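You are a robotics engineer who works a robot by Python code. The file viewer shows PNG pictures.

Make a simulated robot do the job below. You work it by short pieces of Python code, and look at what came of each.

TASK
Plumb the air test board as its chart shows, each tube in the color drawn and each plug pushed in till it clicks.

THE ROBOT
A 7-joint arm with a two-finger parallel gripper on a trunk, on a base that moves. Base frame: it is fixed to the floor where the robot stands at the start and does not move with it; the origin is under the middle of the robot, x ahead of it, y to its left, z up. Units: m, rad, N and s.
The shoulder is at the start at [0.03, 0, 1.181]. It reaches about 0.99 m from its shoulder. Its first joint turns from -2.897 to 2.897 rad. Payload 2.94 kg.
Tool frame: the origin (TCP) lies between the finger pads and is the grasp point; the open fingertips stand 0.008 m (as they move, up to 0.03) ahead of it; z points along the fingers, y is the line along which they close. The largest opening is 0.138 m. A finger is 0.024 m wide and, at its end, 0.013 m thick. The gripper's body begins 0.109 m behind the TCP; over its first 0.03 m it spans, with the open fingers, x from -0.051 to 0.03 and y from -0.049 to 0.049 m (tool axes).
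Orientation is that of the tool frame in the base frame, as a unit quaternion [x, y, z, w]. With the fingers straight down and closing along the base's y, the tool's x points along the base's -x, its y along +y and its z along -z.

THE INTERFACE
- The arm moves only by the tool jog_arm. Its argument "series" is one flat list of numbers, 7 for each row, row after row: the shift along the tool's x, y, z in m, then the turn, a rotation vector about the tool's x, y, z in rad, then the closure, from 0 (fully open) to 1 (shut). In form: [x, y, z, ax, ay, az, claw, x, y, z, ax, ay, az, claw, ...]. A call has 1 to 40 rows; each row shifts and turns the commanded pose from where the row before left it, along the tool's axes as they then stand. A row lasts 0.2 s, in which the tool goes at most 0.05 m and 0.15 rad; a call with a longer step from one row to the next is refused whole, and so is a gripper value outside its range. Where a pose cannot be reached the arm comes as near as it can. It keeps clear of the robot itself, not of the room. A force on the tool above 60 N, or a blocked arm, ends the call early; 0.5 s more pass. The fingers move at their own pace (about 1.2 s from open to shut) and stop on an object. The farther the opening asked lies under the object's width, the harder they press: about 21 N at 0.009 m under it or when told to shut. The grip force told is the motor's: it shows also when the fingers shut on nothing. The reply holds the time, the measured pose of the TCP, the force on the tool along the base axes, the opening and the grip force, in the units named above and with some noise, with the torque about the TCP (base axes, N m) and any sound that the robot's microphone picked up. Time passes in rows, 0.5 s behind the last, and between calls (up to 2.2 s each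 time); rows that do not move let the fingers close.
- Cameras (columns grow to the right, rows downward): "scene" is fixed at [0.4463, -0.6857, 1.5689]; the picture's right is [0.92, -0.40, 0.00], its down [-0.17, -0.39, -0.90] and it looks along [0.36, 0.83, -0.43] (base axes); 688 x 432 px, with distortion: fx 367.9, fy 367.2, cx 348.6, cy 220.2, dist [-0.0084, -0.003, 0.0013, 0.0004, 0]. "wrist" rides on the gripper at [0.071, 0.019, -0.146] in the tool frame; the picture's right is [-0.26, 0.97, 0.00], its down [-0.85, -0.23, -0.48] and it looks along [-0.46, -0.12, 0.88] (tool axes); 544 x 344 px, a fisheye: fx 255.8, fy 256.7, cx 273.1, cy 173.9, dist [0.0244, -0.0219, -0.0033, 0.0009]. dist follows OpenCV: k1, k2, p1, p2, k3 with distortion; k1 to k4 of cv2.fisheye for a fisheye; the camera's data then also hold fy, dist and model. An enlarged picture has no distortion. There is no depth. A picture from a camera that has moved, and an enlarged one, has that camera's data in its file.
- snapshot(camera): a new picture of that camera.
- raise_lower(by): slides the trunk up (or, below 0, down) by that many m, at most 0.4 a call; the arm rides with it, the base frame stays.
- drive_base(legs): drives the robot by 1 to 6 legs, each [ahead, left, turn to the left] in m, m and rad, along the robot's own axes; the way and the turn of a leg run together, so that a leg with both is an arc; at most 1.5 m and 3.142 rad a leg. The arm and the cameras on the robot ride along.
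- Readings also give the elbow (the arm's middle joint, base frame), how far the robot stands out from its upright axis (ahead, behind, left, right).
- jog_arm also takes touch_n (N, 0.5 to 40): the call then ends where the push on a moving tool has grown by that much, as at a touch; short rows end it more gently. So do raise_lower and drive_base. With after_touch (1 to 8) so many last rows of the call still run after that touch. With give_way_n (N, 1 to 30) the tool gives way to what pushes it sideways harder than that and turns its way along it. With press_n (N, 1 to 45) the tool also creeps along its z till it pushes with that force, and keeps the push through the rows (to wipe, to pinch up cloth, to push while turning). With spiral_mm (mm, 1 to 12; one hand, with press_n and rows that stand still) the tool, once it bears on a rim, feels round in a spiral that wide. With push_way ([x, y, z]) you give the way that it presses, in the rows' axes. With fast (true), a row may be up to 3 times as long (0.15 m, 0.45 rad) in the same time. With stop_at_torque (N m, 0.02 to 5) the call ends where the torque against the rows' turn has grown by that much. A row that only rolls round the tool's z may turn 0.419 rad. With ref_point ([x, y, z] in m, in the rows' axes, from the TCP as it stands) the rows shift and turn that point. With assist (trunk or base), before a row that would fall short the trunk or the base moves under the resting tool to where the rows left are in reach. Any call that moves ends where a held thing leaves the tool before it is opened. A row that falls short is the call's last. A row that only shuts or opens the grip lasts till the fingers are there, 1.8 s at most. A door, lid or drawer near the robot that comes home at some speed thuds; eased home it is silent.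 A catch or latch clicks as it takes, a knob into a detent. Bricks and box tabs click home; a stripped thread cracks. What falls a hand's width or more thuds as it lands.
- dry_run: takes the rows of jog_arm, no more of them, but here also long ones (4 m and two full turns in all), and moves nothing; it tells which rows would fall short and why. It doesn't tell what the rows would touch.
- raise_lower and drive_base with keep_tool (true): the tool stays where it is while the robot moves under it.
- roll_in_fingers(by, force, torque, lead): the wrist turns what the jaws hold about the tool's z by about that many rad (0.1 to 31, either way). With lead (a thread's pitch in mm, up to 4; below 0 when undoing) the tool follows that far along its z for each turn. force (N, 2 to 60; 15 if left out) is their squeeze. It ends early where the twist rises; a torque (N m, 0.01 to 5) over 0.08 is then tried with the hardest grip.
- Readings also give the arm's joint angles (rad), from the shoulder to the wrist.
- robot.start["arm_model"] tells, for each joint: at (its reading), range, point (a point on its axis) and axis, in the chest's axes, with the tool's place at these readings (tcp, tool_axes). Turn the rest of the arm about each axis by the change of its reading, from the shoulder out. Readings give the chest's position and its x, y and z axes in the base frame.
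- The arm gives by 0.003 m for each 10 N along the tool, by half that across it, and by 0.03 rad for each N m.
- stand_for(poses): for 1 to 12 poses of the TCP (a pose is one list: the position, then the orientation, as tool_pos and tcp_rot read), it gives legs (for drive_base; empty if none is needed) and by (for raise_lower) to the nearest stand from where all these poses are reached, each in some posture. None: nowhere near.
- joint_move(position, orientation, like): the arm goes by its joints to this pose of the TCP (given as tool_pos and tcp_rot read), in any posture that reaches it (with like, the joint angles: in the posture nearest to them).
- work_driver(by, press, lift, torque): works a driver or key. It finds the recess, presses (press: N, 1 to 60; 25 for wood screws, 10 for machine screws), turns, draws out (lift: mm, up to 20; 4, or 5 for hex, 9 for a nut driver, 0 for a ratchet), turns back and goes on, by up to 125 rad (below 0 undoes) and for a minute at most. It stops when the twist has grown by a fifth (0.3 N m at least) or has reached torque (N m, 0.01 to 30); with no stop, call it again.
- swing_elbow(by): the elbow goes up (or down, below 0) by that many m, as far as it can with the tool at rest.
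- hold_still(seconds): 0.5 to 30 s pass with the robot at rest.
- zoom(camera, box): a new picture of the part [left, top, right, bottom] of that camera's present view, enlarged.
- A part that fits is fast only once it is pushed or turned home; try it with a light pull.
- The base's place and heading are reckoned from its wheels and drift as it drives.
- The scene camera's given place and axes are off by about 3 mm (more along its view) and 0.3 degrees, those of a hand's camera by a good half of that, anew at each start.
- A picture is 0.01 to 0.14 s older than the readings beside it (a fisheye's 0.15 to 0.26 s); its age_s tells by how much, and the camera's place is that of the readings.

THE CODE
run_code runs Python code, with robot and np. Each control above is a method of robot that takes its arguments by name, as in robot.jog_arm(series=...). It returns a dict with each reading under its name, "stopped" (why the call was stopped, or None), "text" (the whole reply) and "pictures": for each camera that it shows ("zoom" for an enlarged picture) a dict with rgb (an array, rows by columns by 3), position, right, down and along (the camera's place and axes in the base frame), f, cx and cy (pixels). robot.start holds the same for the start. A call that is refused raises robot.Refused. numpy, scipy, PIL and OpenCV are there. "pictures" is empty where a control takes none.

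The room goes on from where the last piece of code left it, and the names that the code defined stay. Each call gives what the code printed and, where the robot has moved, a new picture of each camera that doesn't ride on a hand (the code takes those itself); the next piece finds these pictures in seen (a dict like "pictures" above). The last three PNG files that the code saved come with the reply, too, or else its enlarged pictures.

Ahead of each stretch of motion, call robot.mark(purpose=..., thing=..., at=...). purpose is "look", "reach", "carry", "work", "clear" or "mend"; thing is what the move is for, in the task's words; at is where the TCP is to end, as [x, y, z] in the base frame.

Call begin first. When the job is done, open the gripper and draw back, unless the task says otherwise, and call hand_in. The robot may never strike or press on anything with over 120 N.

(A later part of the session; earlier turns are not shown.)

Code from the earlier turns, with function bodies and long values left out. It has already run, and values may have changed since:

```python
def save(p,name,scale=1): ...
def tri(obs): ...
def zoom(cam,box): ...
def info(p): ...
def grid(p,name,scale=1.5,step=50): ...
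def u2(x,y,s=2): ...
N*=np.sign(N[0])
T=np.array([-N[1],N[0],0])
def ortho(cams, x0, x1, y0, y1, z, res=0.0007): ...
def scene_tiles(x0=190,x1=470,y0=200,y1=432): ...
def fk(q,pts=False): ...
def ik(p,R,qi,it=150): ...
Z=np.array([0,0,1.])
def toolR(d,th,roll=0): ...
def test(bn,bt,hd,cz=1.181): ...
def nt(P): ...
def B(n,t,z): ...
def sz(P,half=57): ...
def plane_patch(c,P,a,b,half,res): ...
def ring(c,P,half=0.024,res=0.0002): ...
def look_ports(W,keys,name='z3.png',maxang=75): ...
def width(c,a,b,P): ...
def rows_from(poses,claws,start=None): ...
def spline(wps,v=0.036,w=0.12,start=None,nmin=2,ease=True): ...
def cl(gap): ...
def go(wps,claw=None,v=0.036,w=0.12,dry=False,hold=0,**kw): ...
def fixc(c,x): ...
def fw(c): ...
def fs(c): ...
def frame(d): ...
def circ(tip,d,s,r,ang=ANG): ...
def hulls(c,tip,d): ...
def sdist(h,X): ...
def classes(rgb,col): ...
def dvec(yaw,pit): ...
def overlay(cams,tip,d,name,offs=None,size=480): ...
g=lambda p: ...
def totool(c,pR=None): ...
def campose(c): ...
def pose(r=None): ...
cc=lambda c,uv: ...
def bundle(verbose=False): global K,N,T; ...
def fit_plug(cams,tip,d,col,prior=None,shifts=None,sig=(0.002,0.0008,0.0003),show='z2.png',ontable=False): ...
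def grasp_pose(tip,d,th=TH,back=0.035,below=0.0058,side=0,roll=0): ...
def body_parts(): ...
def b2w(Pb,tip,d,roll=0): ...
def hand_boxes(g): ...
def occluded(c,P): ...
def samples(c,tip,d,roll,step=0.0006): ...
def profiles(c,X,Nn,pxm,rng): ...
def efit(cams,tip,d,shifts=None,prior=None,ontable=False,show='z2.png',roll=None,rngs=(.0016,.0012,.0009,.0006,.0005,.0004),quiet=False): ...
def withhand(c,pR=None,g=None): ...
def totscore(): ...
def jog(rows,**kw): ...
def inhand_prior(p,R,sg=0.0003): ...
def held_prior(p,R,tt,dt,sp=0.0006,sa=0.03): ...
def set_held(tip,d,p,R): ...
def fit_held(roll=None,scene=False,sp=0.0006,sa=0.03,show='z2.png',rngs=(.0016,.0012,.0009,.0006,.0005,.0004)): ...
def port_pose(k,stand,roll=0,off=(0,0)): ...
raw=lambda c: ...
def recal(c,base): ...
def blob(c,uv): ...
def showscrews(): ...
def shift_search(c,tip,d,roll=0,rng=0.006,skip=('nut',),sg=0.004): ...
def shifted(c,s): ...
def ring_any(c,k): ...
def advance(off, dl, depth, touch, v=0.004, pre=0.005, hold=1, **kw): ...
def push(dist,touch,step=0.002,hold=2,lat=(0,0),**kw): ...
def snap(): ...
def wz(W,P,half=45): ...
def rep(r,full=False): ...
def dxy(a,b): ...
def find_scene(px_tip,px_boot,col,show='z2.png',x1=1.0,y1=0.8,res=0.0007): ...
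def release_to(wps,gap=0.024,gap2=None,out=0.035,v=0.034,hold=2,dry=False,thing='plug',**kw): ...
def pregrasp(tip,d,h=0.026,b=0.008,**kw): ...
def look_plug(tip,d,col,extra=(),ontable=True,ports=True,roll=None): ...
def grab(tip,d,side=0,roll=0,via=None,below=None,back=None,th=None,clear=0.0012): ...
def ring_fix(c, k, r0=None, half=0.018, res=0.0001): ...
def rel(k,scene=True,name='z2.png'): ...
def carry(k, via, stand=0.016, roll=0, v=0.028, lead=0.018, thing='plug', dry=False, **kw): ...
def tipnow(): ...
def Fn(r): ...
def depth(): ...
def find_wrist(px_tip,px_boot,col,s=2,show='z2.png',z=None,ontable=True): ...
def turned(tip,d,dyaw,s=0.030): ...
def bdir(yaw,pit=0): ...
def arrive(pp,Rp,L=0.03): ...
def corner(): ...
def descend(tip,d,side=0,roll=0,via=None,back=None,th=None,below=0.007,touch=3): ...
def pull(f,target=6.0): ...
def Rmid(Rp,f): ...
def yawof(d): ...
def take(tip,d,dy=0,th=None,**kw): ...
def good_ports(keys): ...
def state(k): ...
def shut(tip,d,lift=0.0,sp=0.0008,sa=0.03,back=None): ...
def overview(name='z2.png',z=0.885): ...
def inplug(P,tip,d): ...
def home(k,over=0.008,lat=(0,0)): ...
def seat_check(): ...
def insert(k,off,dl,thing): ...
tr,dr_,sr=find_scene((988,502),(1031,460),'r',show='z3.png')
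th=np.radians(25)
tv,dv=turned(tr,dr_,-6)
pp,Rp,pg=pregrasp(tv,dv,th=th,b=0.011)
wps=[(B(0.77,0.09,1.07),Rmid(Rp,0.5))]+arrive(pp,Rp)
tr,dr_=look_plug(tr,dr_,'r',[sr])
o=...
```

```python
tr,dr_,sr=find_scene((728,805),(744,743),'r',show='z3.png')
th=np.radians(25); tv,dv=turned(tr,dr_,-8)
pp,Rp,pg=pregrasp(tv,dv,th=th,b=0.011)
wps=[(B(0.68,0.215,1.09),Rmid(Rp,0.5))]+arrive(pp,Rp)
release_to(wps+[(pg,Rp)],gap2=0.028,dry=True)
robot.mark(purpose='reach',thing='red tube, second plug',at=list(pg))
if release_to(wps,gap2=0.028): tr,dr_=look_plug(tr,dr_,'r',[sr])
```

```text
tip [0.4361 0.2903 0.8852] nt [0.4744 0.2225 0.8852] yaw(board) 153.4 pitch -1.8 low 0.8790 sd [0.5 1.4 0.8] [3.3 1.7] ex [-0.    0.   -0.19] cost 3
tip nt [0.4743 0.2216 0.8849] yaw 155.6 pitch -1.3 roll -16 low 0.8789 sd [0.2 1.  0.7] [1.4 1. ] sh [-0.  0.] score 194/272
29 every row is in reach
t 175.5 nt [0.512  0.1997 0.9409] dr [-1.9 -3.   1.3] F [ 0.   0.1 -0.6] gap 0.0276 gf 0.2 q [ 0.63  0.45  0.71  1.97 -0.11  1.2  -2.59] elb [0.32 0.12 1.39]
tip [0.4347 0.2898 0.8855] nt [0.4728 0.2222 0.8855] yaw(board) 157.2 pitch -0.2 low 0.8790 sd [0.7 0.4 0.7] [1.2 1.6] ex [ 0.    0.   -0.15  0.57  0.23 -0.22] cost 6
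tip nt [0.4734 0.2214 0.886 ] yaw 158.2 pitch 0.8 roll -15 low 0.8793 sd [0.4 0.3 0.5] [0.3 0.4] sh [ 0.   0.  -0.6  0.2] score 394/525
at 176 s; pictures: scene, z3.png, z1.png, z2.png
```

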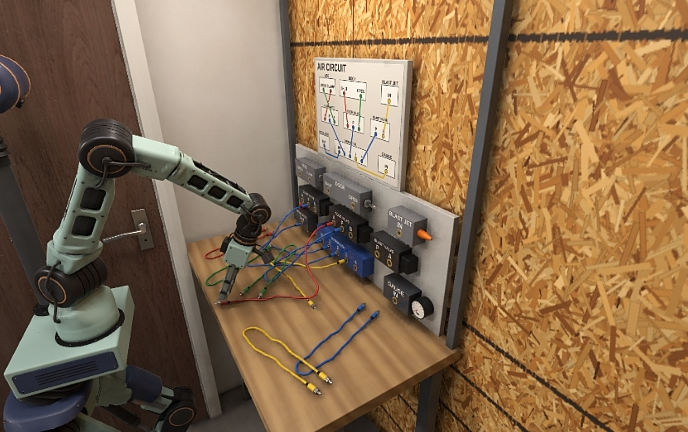

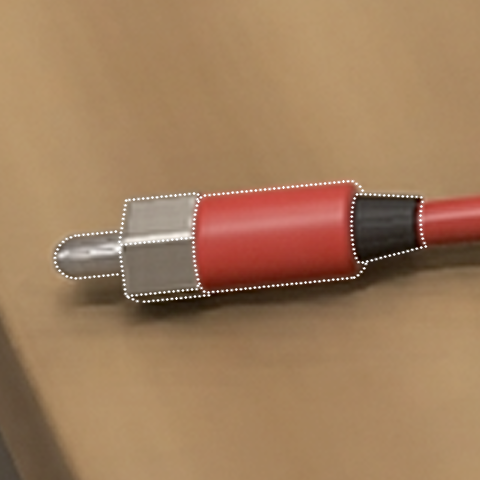

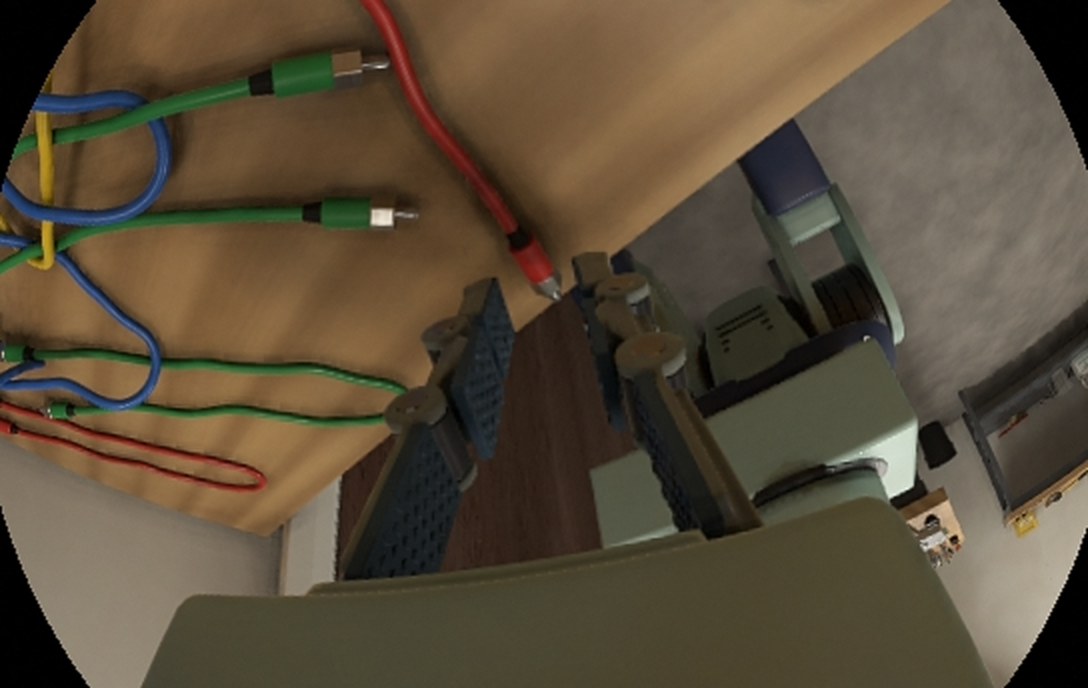

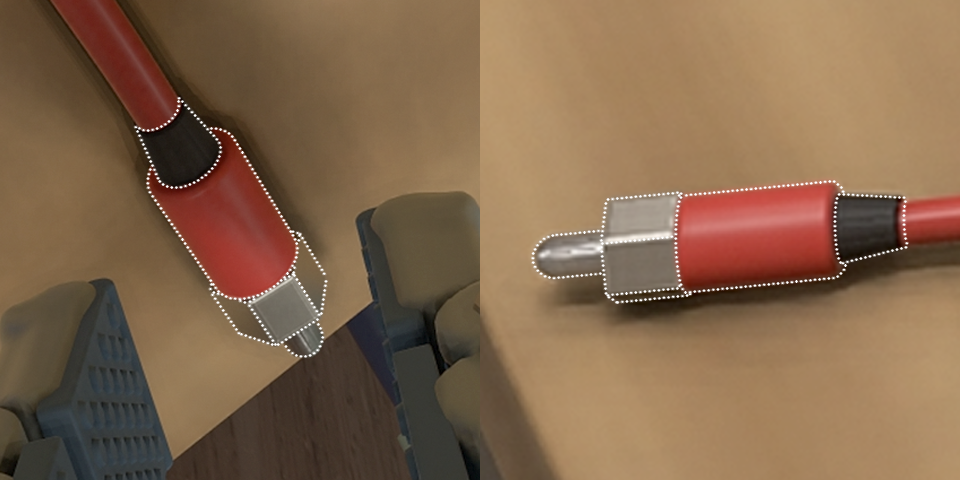

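```python
if take(tr,dr_,-6,th):
    t_=tipnow(); carry('DS',[(t_+Z*0.05+N*0.012,0.08),(B(0.62,0.25,1.06),0.5),(B(0.77,0.265,1.135),0.9)],v=0.036,thing='red tube plug to DOOR SHUT')
    o=rel('DS'); overview('z3.png')
```

```text
t 177.9 nt [0.5093 0.2073 0.9119] dr [-1.1 -1.8  1.4] F [0.2 0.1 1. ] gap 0.0276 gf 0.1 q [ 0.59  0.54  0.7   1.97 -0.16  1.17 -2.6 ] elb [0.34 0.1  1.38]
   > stopped in row 9: the force on the tool changed by as much as was asked; the commanded pose now lies on the ro
corner z 0.8797 err [0.1 1.2 2.3]
axial err 0.9
t 178.8 nt [0.5097 0.2071 0.9119] dr [-1.2 -1.8  1.4] F [ 0.7  0.1 -0.3] gap 0.0125 gf 20.9 q [ 0.59  0.54  0.7   1.97 -0.16  1.17 -2.6 ] elb [0.34 0.1  1.38]
held tip [-23.9   1.3  40.2] ang 24.9 side 0.1
tip nt [0.4752 0.2255 0.8859] yaw 152.0 pitch 0.2 roll -16 low 0.8795 sd [0.8 0.5 0.8] [0.8 0.9] sh [0. 0.] score 84/95
held tip [-24.   -0.   40.4] ang 25.4 side -0.1
back 37.0 below 6.1
t 184.4 nt [0.8383 0.2638 1.1685] dr [-0.4  0.9 -2.2] F [ 0.7 -0.1 -0.5] gap 0.0125 gf 20.2 q [ 0.05  0.5   0.45  1.11 -0.3   1.13  0.21] elb [0.37 0.2  1.39]
scene lock [-2.8 -1.9] 0.73
tip nt [0.8774 0.2645 1.1425] yaw 1.1 pitch 0.8 roll -15 low 1.1358 sd [0.6 0.2 0.5] [0.6 0.5] sh [ 0.  -0.  -0.1 -0.3] score 112/177
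held tip [-24.    0.5  40.4] ang 24.8 side 0.9
map: tip-port [-13.6  -0.8  -1. ]
wrist: tip-port [-13.6  -0.9  -1.1] ring r 0.00877 n 40
two views: tip-port [-15.3  -0.7   0.4] [0.0001, 0.0001] [0.0, 0.0] tip moved [-1.5  0.2  1.3] port moved [ 0.2  0.2 -0.1]
at 184 s; pictures: scene, z2.png, z1.png, z3.png
```

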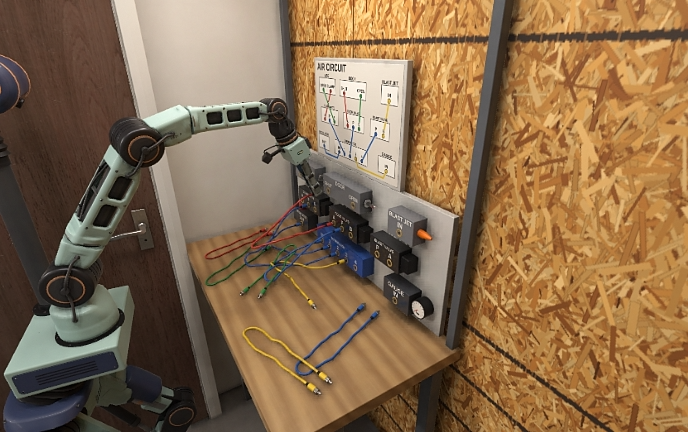

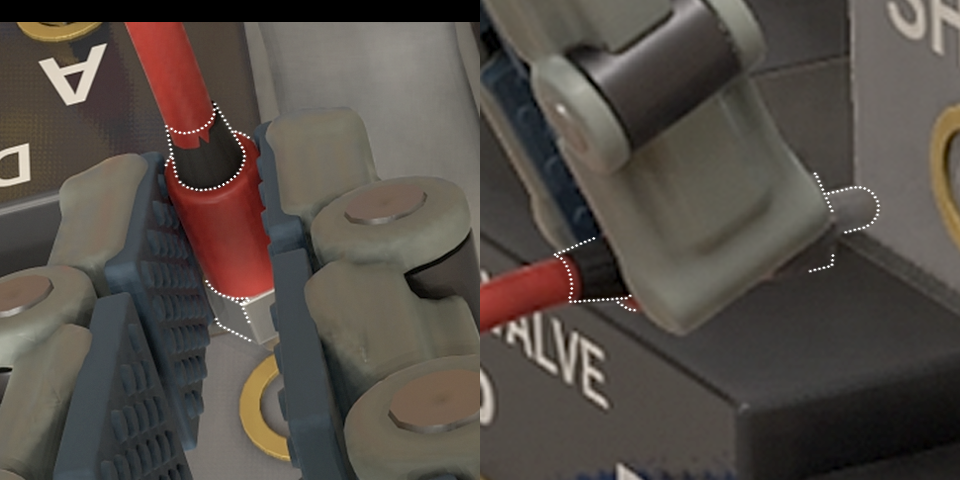

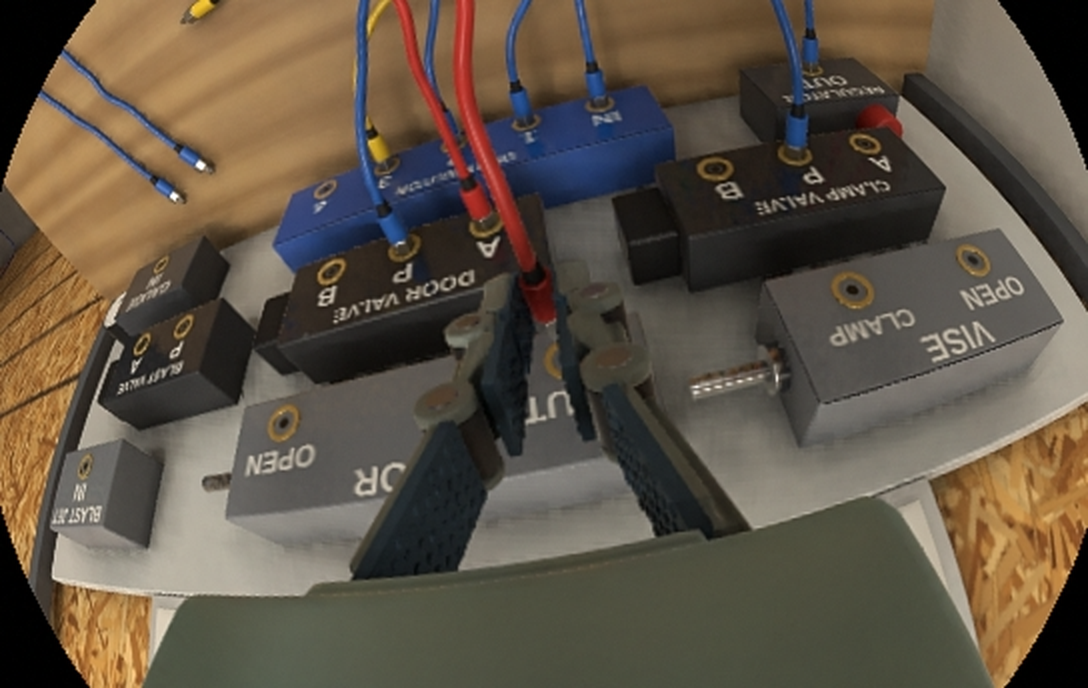

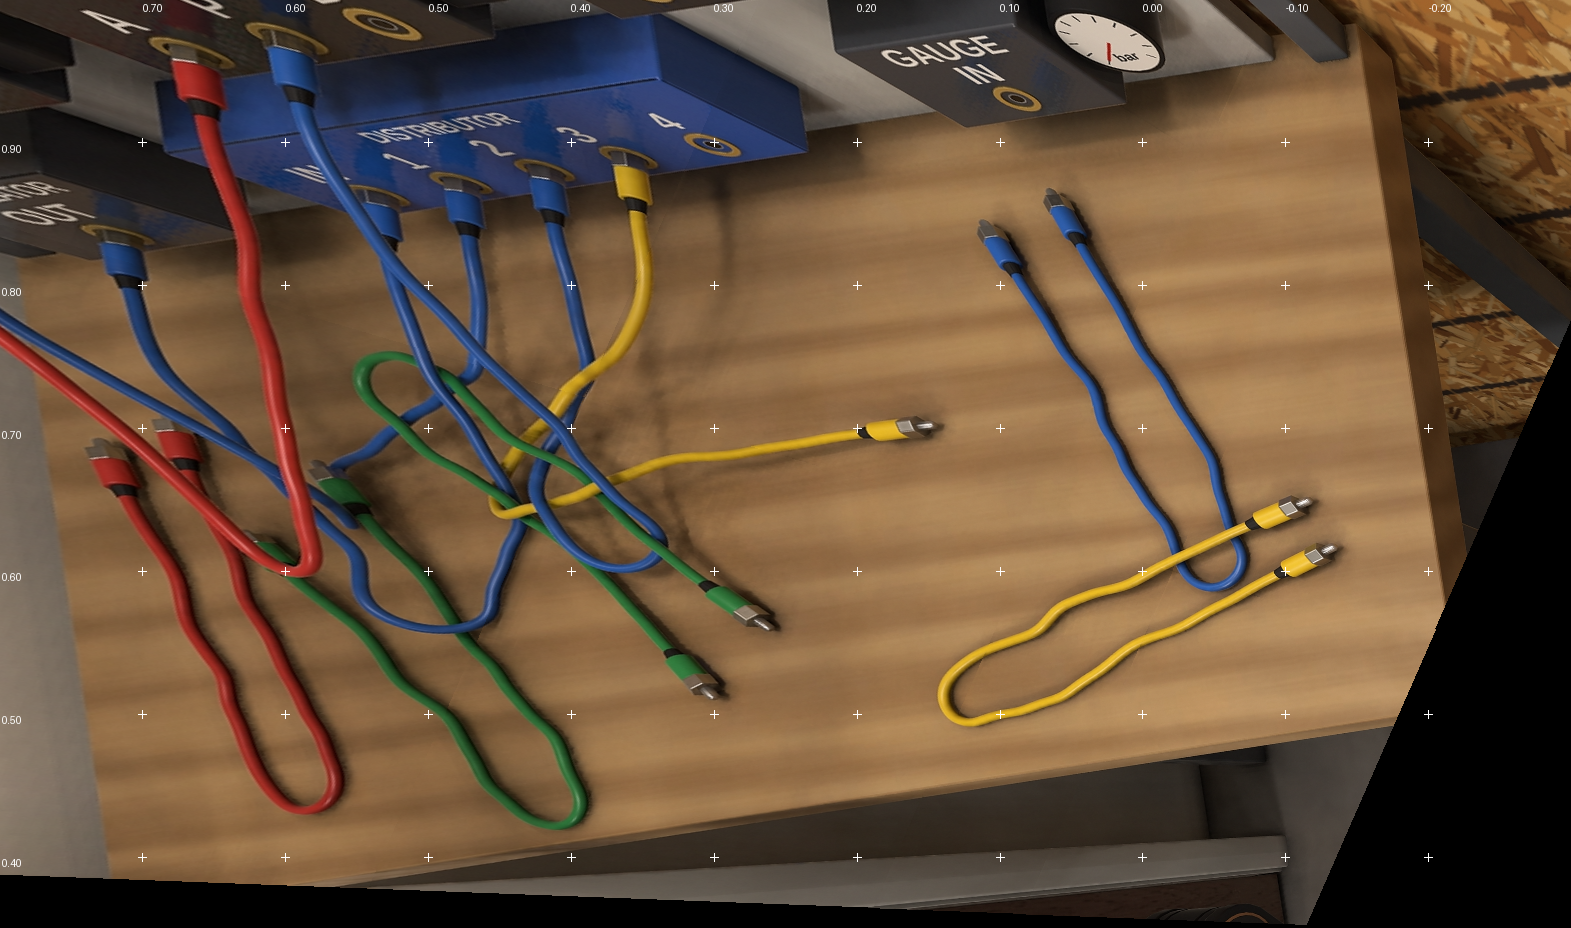

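```python
good_ports(['DB','CB','CA','BP','BA','JI','VC','VO','DO'])
tb1,db1,wb1=find_wrist((214,173),(174,143),'b',show='z1.png')
insert('DS',(-0.015,-0.0007,0.0001),o['d'],'red tube plug into DOOR SHUT')
bundle()
```

```text
DB [0.891  0.1294 1.0387] r 0.0111 sc 0.94 n 82
CB [0.891  0.3674 1.0392] r 0.0110 sc 0.96 n 90
CA [0.891  0.4703 1.0393] r 0.0109 sc 0.96 n 90
BP [ 0.891  -0.0108  1.0379] r 0.0110 sc 0.76 n 79
BA [ 0.891  -0.0663  1.0381] r 0.0110 sc 0.83 n 90
JI [ 0.891  -0.0976  1.1425] r 0.0100 sc 0.64 n 74
VC [0.891  0.3992 1.1429] r 0.0107 sc 0.98 n 90
VO [0.891  0.4782 1.143 ] r 0.0106 sc 0.97 n 90
DO [0.891  0.1163 1.1427] r 0.0107 sc 0.97 n 90
tip [0.8472 0.1099 0.8855] nt [ 0.8541 -0.017   0.8855] yaw(board) 22.2 pitch -0.1 low 0.8790 sd [0.9 1.3 1.6] [4.1 4.1] ex [-0.   -0.   -0.21] cost 3
tip nt [ 0.8534 -0.0175  0.8849] yaw 21.4 pitch -1.2 roll 33 low 0.8789 sd [0.5 0.6 0.8] [1.7 1.9] sh [-0. -0.] score 253/337
t 186.8 nt [0.8569 0.2654 1.1696] dr [0.5 0.2 0.9] F [-2.2 -0.2 -0.1] gap 0.0125 gf 20.7 q [ 0.    0.59  0.43  0.96 -0.33  1.21  0.22] elb [0.4  0.21 1.36]
   > stopped in row 8: the force on the tool changed by as much as was asked; the commanded pose now lies on the ro
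tip-port [3.  0.3 0.4] moment [-0.0198  0.003  -0.08  ]
seated: pitch -0.4 yaw -0.8 score 65 tip-P0 [ 3.  -0.5  0.3]
t 188.3 nt [0.8651 0.2654 1.17  ] dr [ 1.   0.8 -0.6] F [-16.6  -1.7  -1.2] gap 0.0125 gf 21.0 q [-0.02  0.64  0.42  0.87 -0.33  1.26  0.21] elb [0.41 0.21 1.35]
   > heard: snap
tip-port [11.   0.2  0.3]
t 189.2 nt [0.8636 0.265  1.1684] dr [ 1.3 -0.3 -0.5] F [ 5.5 -1.2  0. ] gap 0.0125 gf 21.1 q [-0.    0.6   0.42  0.96 -0.33  1.19  0.22] elb [0.4  0.21 1.36]
tip-port [10.1 -0.  -0.2]
done DS (0.010130081117906404, 5.452039324576114)
head 8.53 K 0.8910 rows [0.9335 1.0385 1.1434] sd [0.0014 0.0005 0.0008 0.0008 0.0008] 
w [-0.0005  0.0003 -0.0024 -0.0011  0.0025 -0.0018] [0.0003 0.0006 0.0006 0.0008 0.0011 0.0008] 
s [-0.0018  0.0002  0.0099  0.0069 -0.0025  0.0007] cost 50.4 389 rms 8e-05 0.00011 V [0.0003 0.0004 0.0004 0.0011 0.0004 0.0006]
at 189 s; pictures: scene, z1.png, z3.png
```

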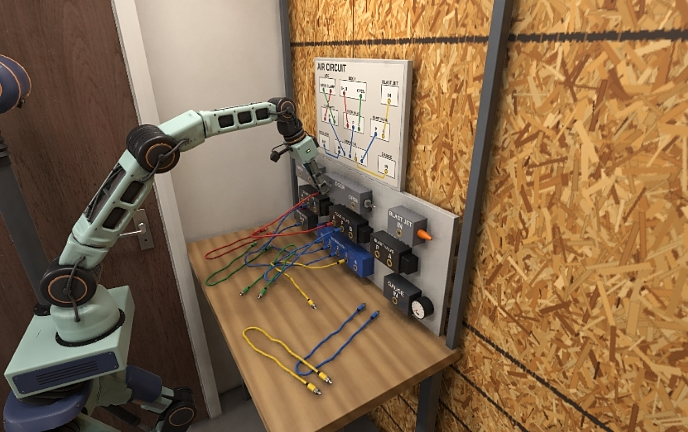

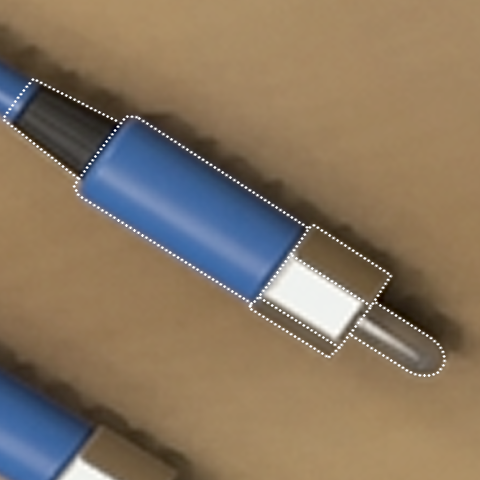

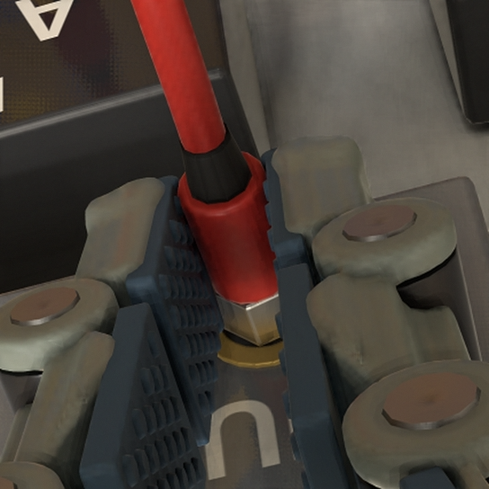

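```python
tb1,db1,sb1=find_scene((1049,188),(1083,245),'b',show='z3.png')
db1=bdir(21,-1.5)
th=np.radians(28)
pp,Rp,pg=pregrasp(tb1,db1,th=th,b=0.012)
wps=[(B(0.825,0.10,1.17),Rmid(Rp,0.45)),(B(0.80,-0.04,1.06),Rmid(Rp,0.9))]+arrive(pp,Rp)
robot.mark(purpose='reach',thing='right blue tube plug',at=list(pg))
if release_to(wps,gap2=0.024,v=0.04): tb1,db1=look_plug(tb1,db1,'b',[sb1])
```

```text
tip [0.8656 0.0654 0.8851] nt [ 0.8657 -0.0637  0.8851] yaw(board) 23.6 pitch -2.3 low 0.8790 sd [0.8 1.1 0.8] [2.  1.5] ex [-0.    0.   -0.28] cost 3
tip nt [ 0.8669 -0.0646  0.8851] yaw 21.2 pitch -0.7 roll 29 low 0.8790 sd [0.4 0.7 0.6] [0.5 0.6] sh [0. 0.] score 197/251
t 194.2 nt [ 0.8151 -0.0821  0.9388] dr [-0.4 -0.8 -2. ] F [ 0.4 -0.3 -0.2] gap 0.0243 gf 0.1 q [ 0.7   0.93  0.53  1.09 -0.07  0.91 -0.91] elb [0.39 0.01 1.28]
tip [0.8667 0.0653 0.885 ] nt [ 0.8668 -0.064   0.885 ] yaw(board) 21.2 pitch -1.6 low 0.8788 sd [1.  0.5 0.8] [0.9 1.6] ex [ 0.   -0.01 -0.29  0.32  0.28 -0.35] cost 8
tip nt [ 0.8672 -0.0646  0.8851] yaw 20.5 pitch -0.0 roll 31 low 0.8789 sd [0.6 0.3 0.6] [0.3 0.4] sh [-0.  -0.  -0.6 -0.4] score 378/487
at 194 s; pictures: scene, z3.png, z1.png, z2.png
```

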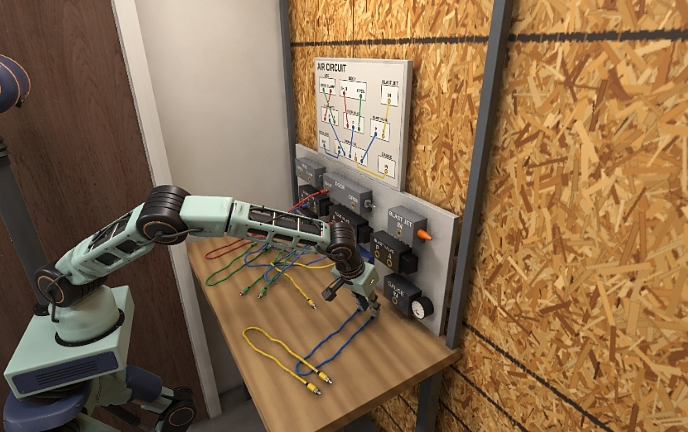

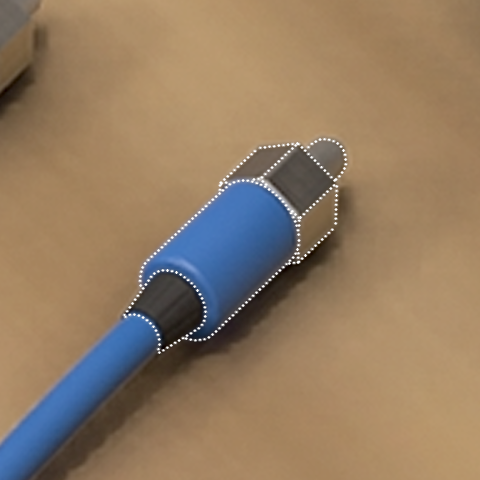

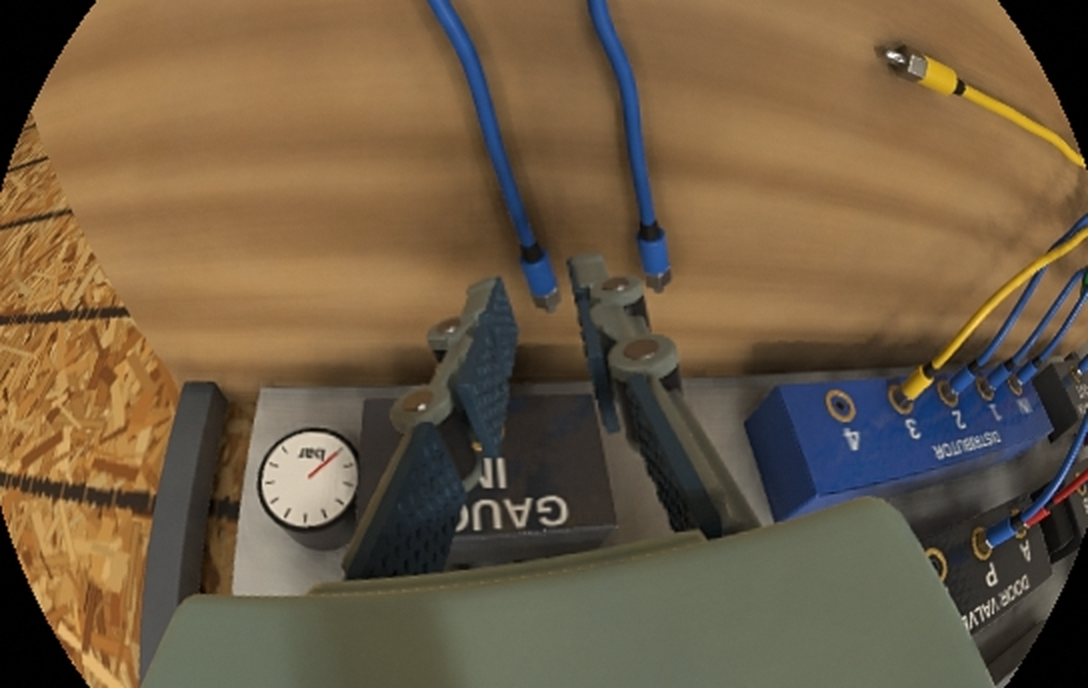

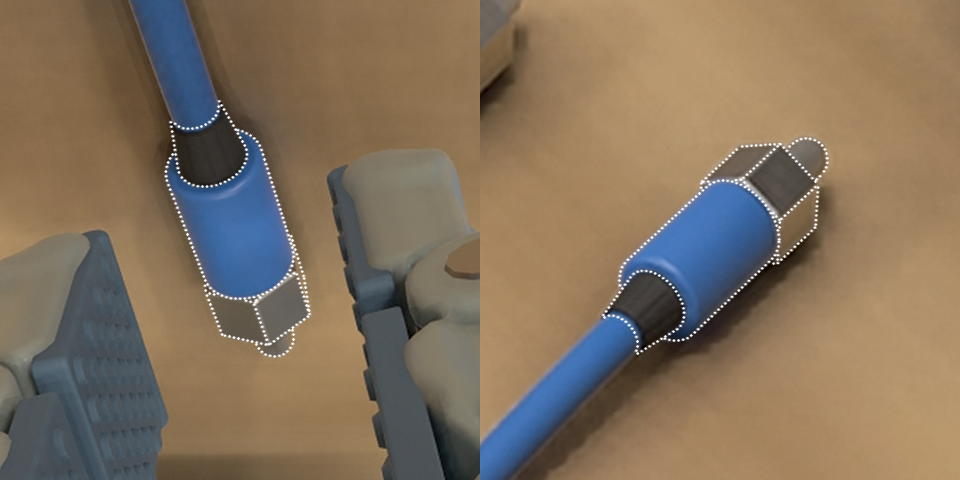

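```python
if take(tb1,db1,0,th):
    t_=tipnow(); carry('M4',[(t_+Z*0.04-N*0.01+T*0.005,0.1),(B(0.845,0.03,0.945),0.6)],v=0.03,thing='blue tube plug to DISTRIBUTOR 4')
    o=rel('M4'); overview('z3.png')
```

```text
t 196.6 nt [ 0.83   -0.0789  0.9121] dr [ 0.6 -1.1  0.1] F [ 0.3 -0.3  1.5] gap 0.025 gf 0.1 q [ 0.69  0.99  0.53  1.08 -0.06  0.85 -0.92] elb [0.4  0.   1.25]
corner z 0.8799 err [0.4 0.3 2.6]
axial err 0.9
t 197.3 nt [ 0.83   -0.0781  0.91  ] dr [-2.   1.2 -0.3] F [ 0.1 -0.6  1. ] gap 0.0127 gf 20.5 q [ 0.69  0.99  0.53  1.08 -0.06  0.84 -0.92] elb [0.4  0.   1.25]
held tip [-23.3  -0.4  40.6] ang 27.9 side -0.0
tip nt [ 0.8671 -0.0643  0.8849] yaw 20.1 pitch -0.1 roll 28 low 0.8787 sd [0.7 0.3 0.6] [0.7 0.9] sh [ 0. -0.] score 75/89
held tip [-23.2  -0.2  40.8] ang 28.0 side -0.4
back 36.2 below 7.1
t 200.0 nt [0.834  0.0992 0.9591] dr [-0.4  0.5  0.2] F [-0.  -0.1  0.1] gap 0.0127 gf 20.4 q [ 0.29  0.62  0.28  1.54 -0.09  0.53 -0.19] elb [0.39 0.14 1.36]
scene lock [-0.   0.5] 0.96
tip nt [0.8737 0.0997 0.9344] yaw 0.6 pitch 0.7 roll 28 low 0.9277 sd [0.6 0.2 0.5] [0.5 0.5] sh [ 0.  -0.  -0.3  0.1] score 121/151
held tip [-23.4   0.1  40.5] ang 27.3 side -0.0
map: tip-port [-17.2  -0.6   0.9]
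wrist: tip-port [-17.2  -0.8   0.7] ring r 0.00879 n 42
two views: tip-port [-17.9  -0.7   1.1] [0.0002, 0.0002] [0.0001, 0.0001] tip moved [-0.3  0.  -0. ] port moved [ 0.4  0.2 -0.2]
at 201 s; pictures: scene, z2.png, z1.png, z3.png
```

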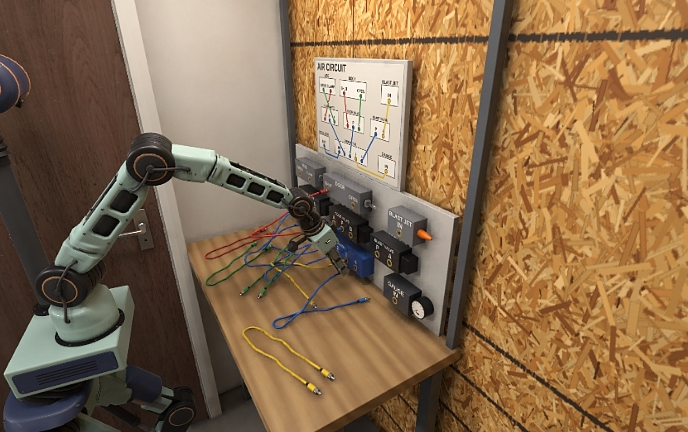

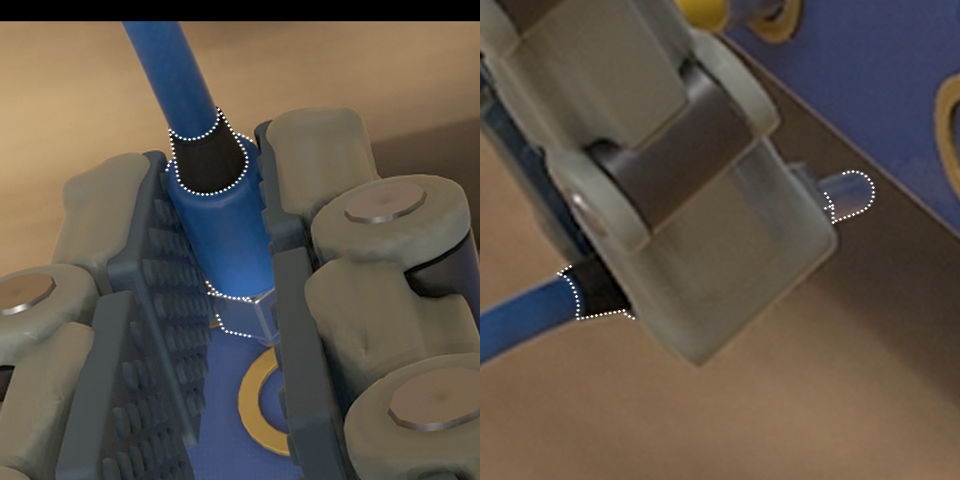

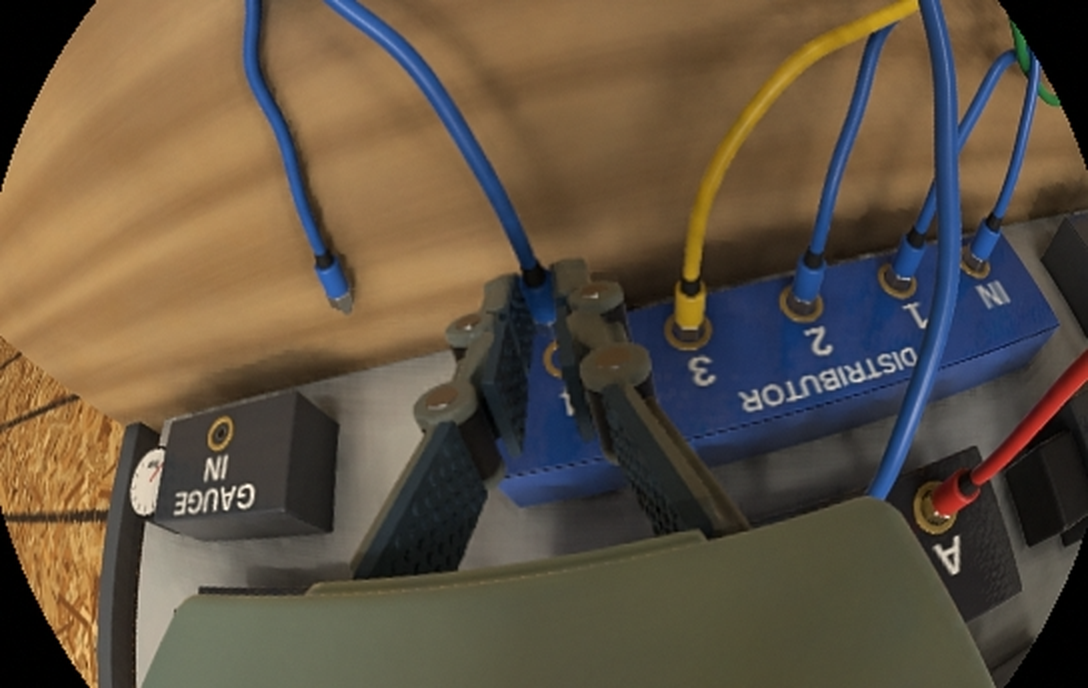

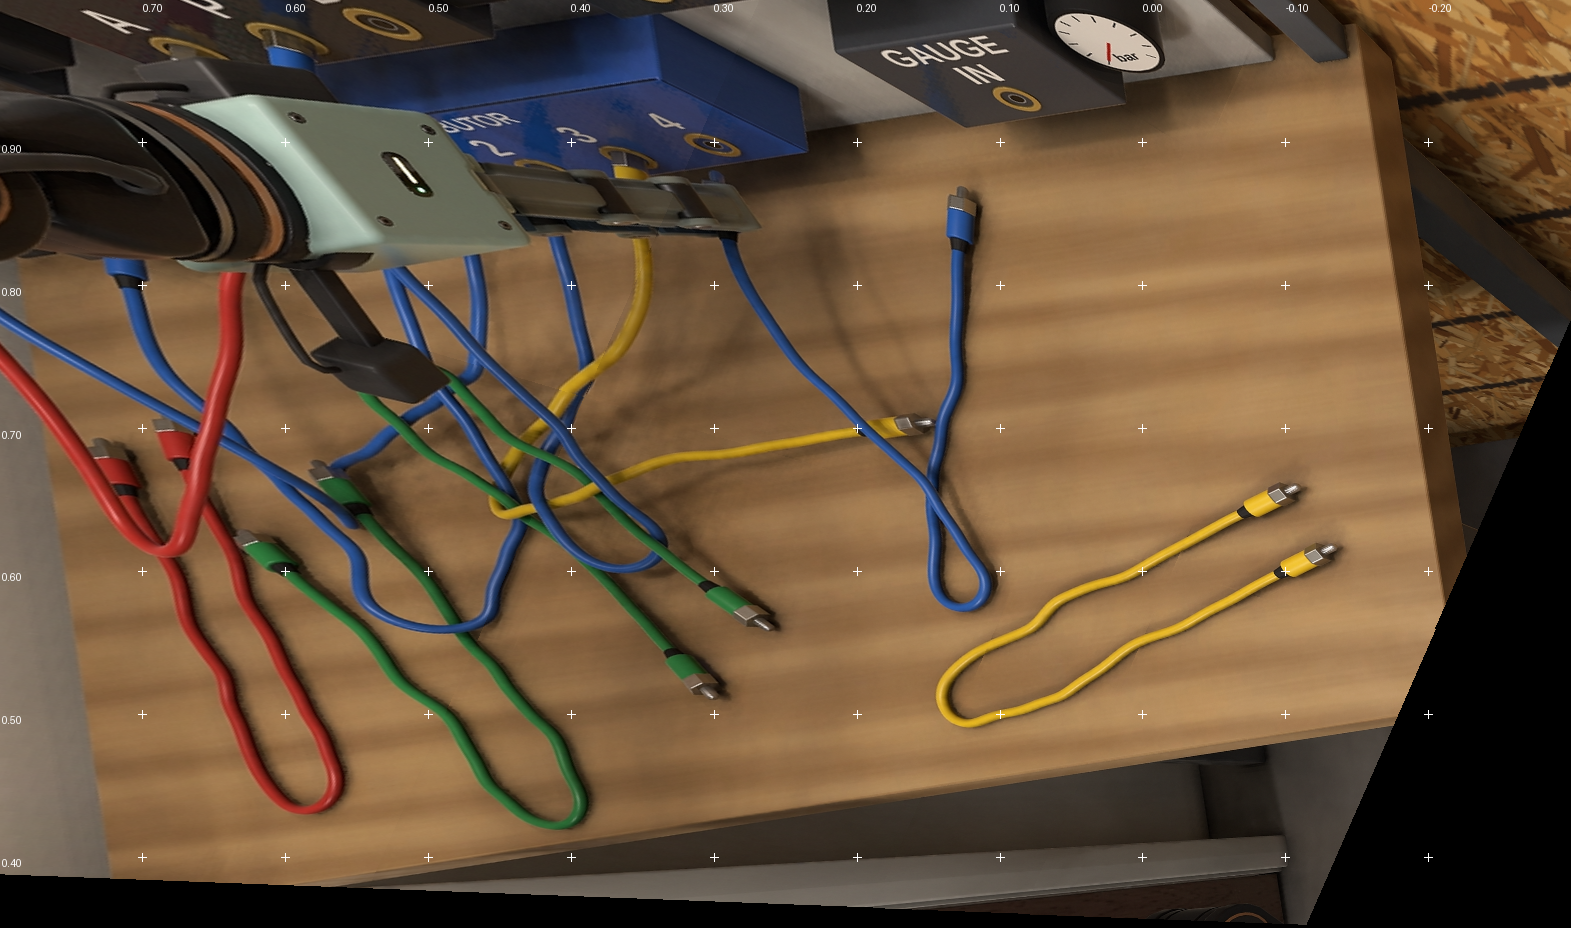

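```python
good_ports(['GI'])
insert('M4',(-0.0177,-0.0007,0.0009),o['d'],'blue tube plug into DISTRIBUTOR 4')
overview(); save(sz(B(0.72,0.05,0.89),40),'z1.png',2)
```

```text
GI [ 0.891  -0.0991  0.9326] r 0.0109 sc 0.96 n 90
t 203.2 nt [0.8557 0.0993 0.9575] dr [-1.1  0.3 -1.3] F [-1.5 -0.3  0. ] gap 0.0127 gf 20.9 q [ 0.25  0.68  0.26  1.43 -0.1   0.58 -0.17] elb [0.41 0.14 1.34]
   > stopped in row 9: the force on the tool changed by as much as was asked; the commanded pose now lies on the ro
tip-port [ 3.7 -1.  -1.2] moment [-0.044  -0.0237 -0.01  ]
seated: pitch -0.3 yaw -0.4 score 66 tip-P0 [ 3.7 -1.2 -1.5]
t 204.9 nt [0.8637 0.0999 0.9576] dr [-1.9  2.3 -0.6] F [-15.4  -1.1   0.7] gap 0.0127 gf 20.6 q [ 0.23  0.71  0.25  1.37 -0.11  0.63 -0.15] elb [0.42 0.14 1.33]
   > heard: snap
tip-port [11.3 -0.5 -1.8]
t 205.8 nt [0.8615 0.1016 0.958 ] dr [-1.6  0.6  1. ] F [ 4.2 -3.  -0.5] gap 0.0127 gf 20.6 q [ 0.24  0.69  0.26  1.42 -0.11  0.58 -0.15] elb [0.41 0.14 1.34]
tip-port [ 9.7  1.1 -0.3]
done M4 (0.009721786120190801, 4.227689823954046)
at 206 s; pictures: scene, z3.png, z2.png, z1.png
```

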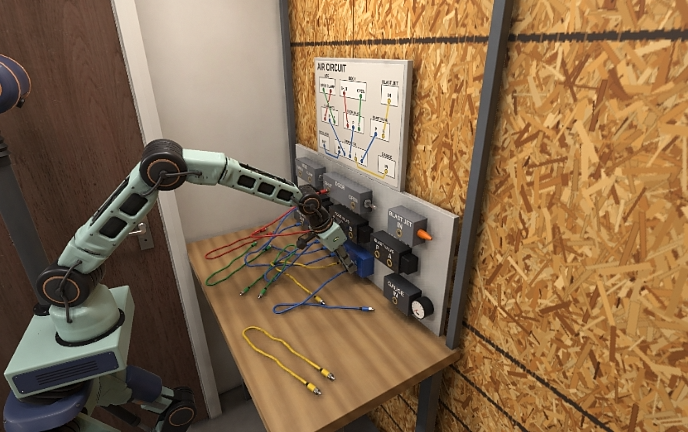

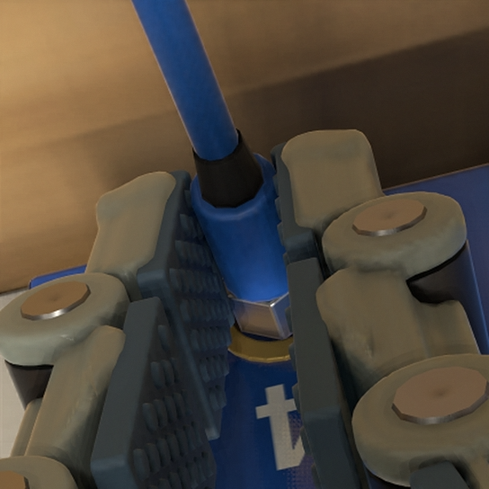

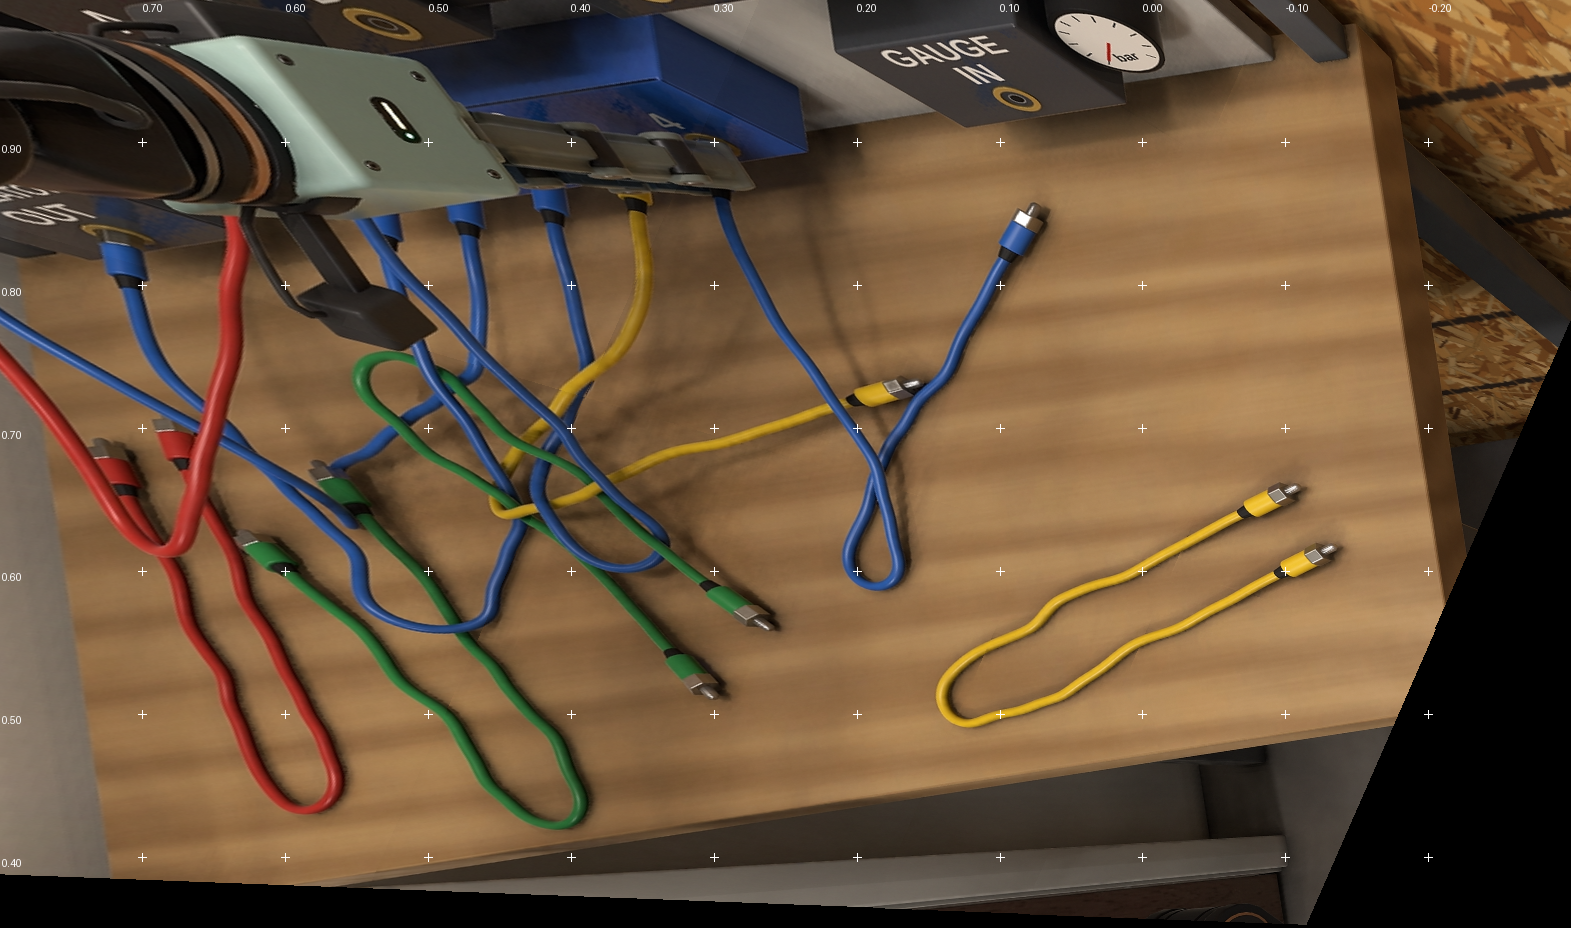

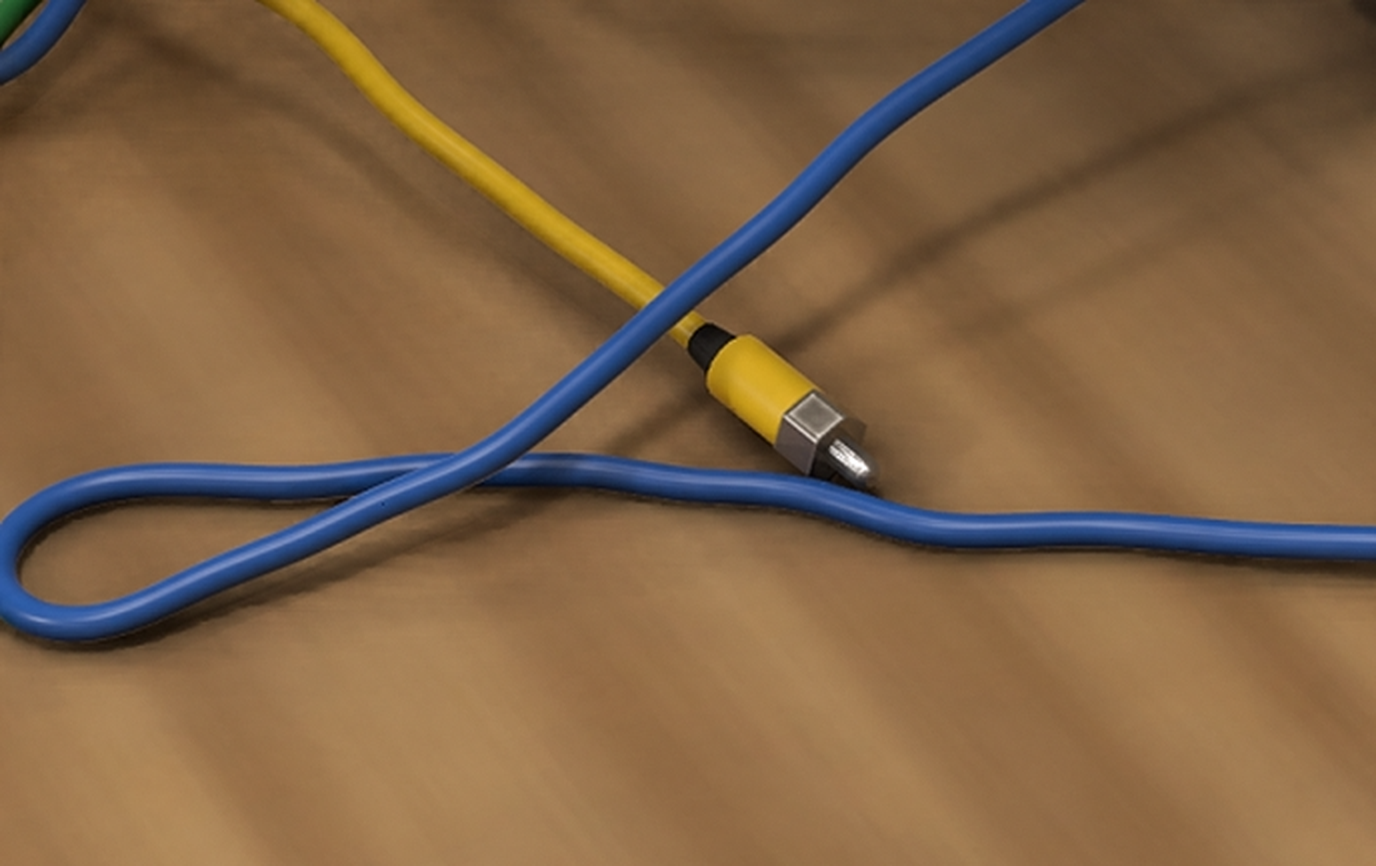

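```python
import inspect
overview()
p=robot.snapshot(camera='scene')['pictures']['scene']; save(p,'s.png',2)
```

```text
at 206 s; pictures: z2.png, s.png
```

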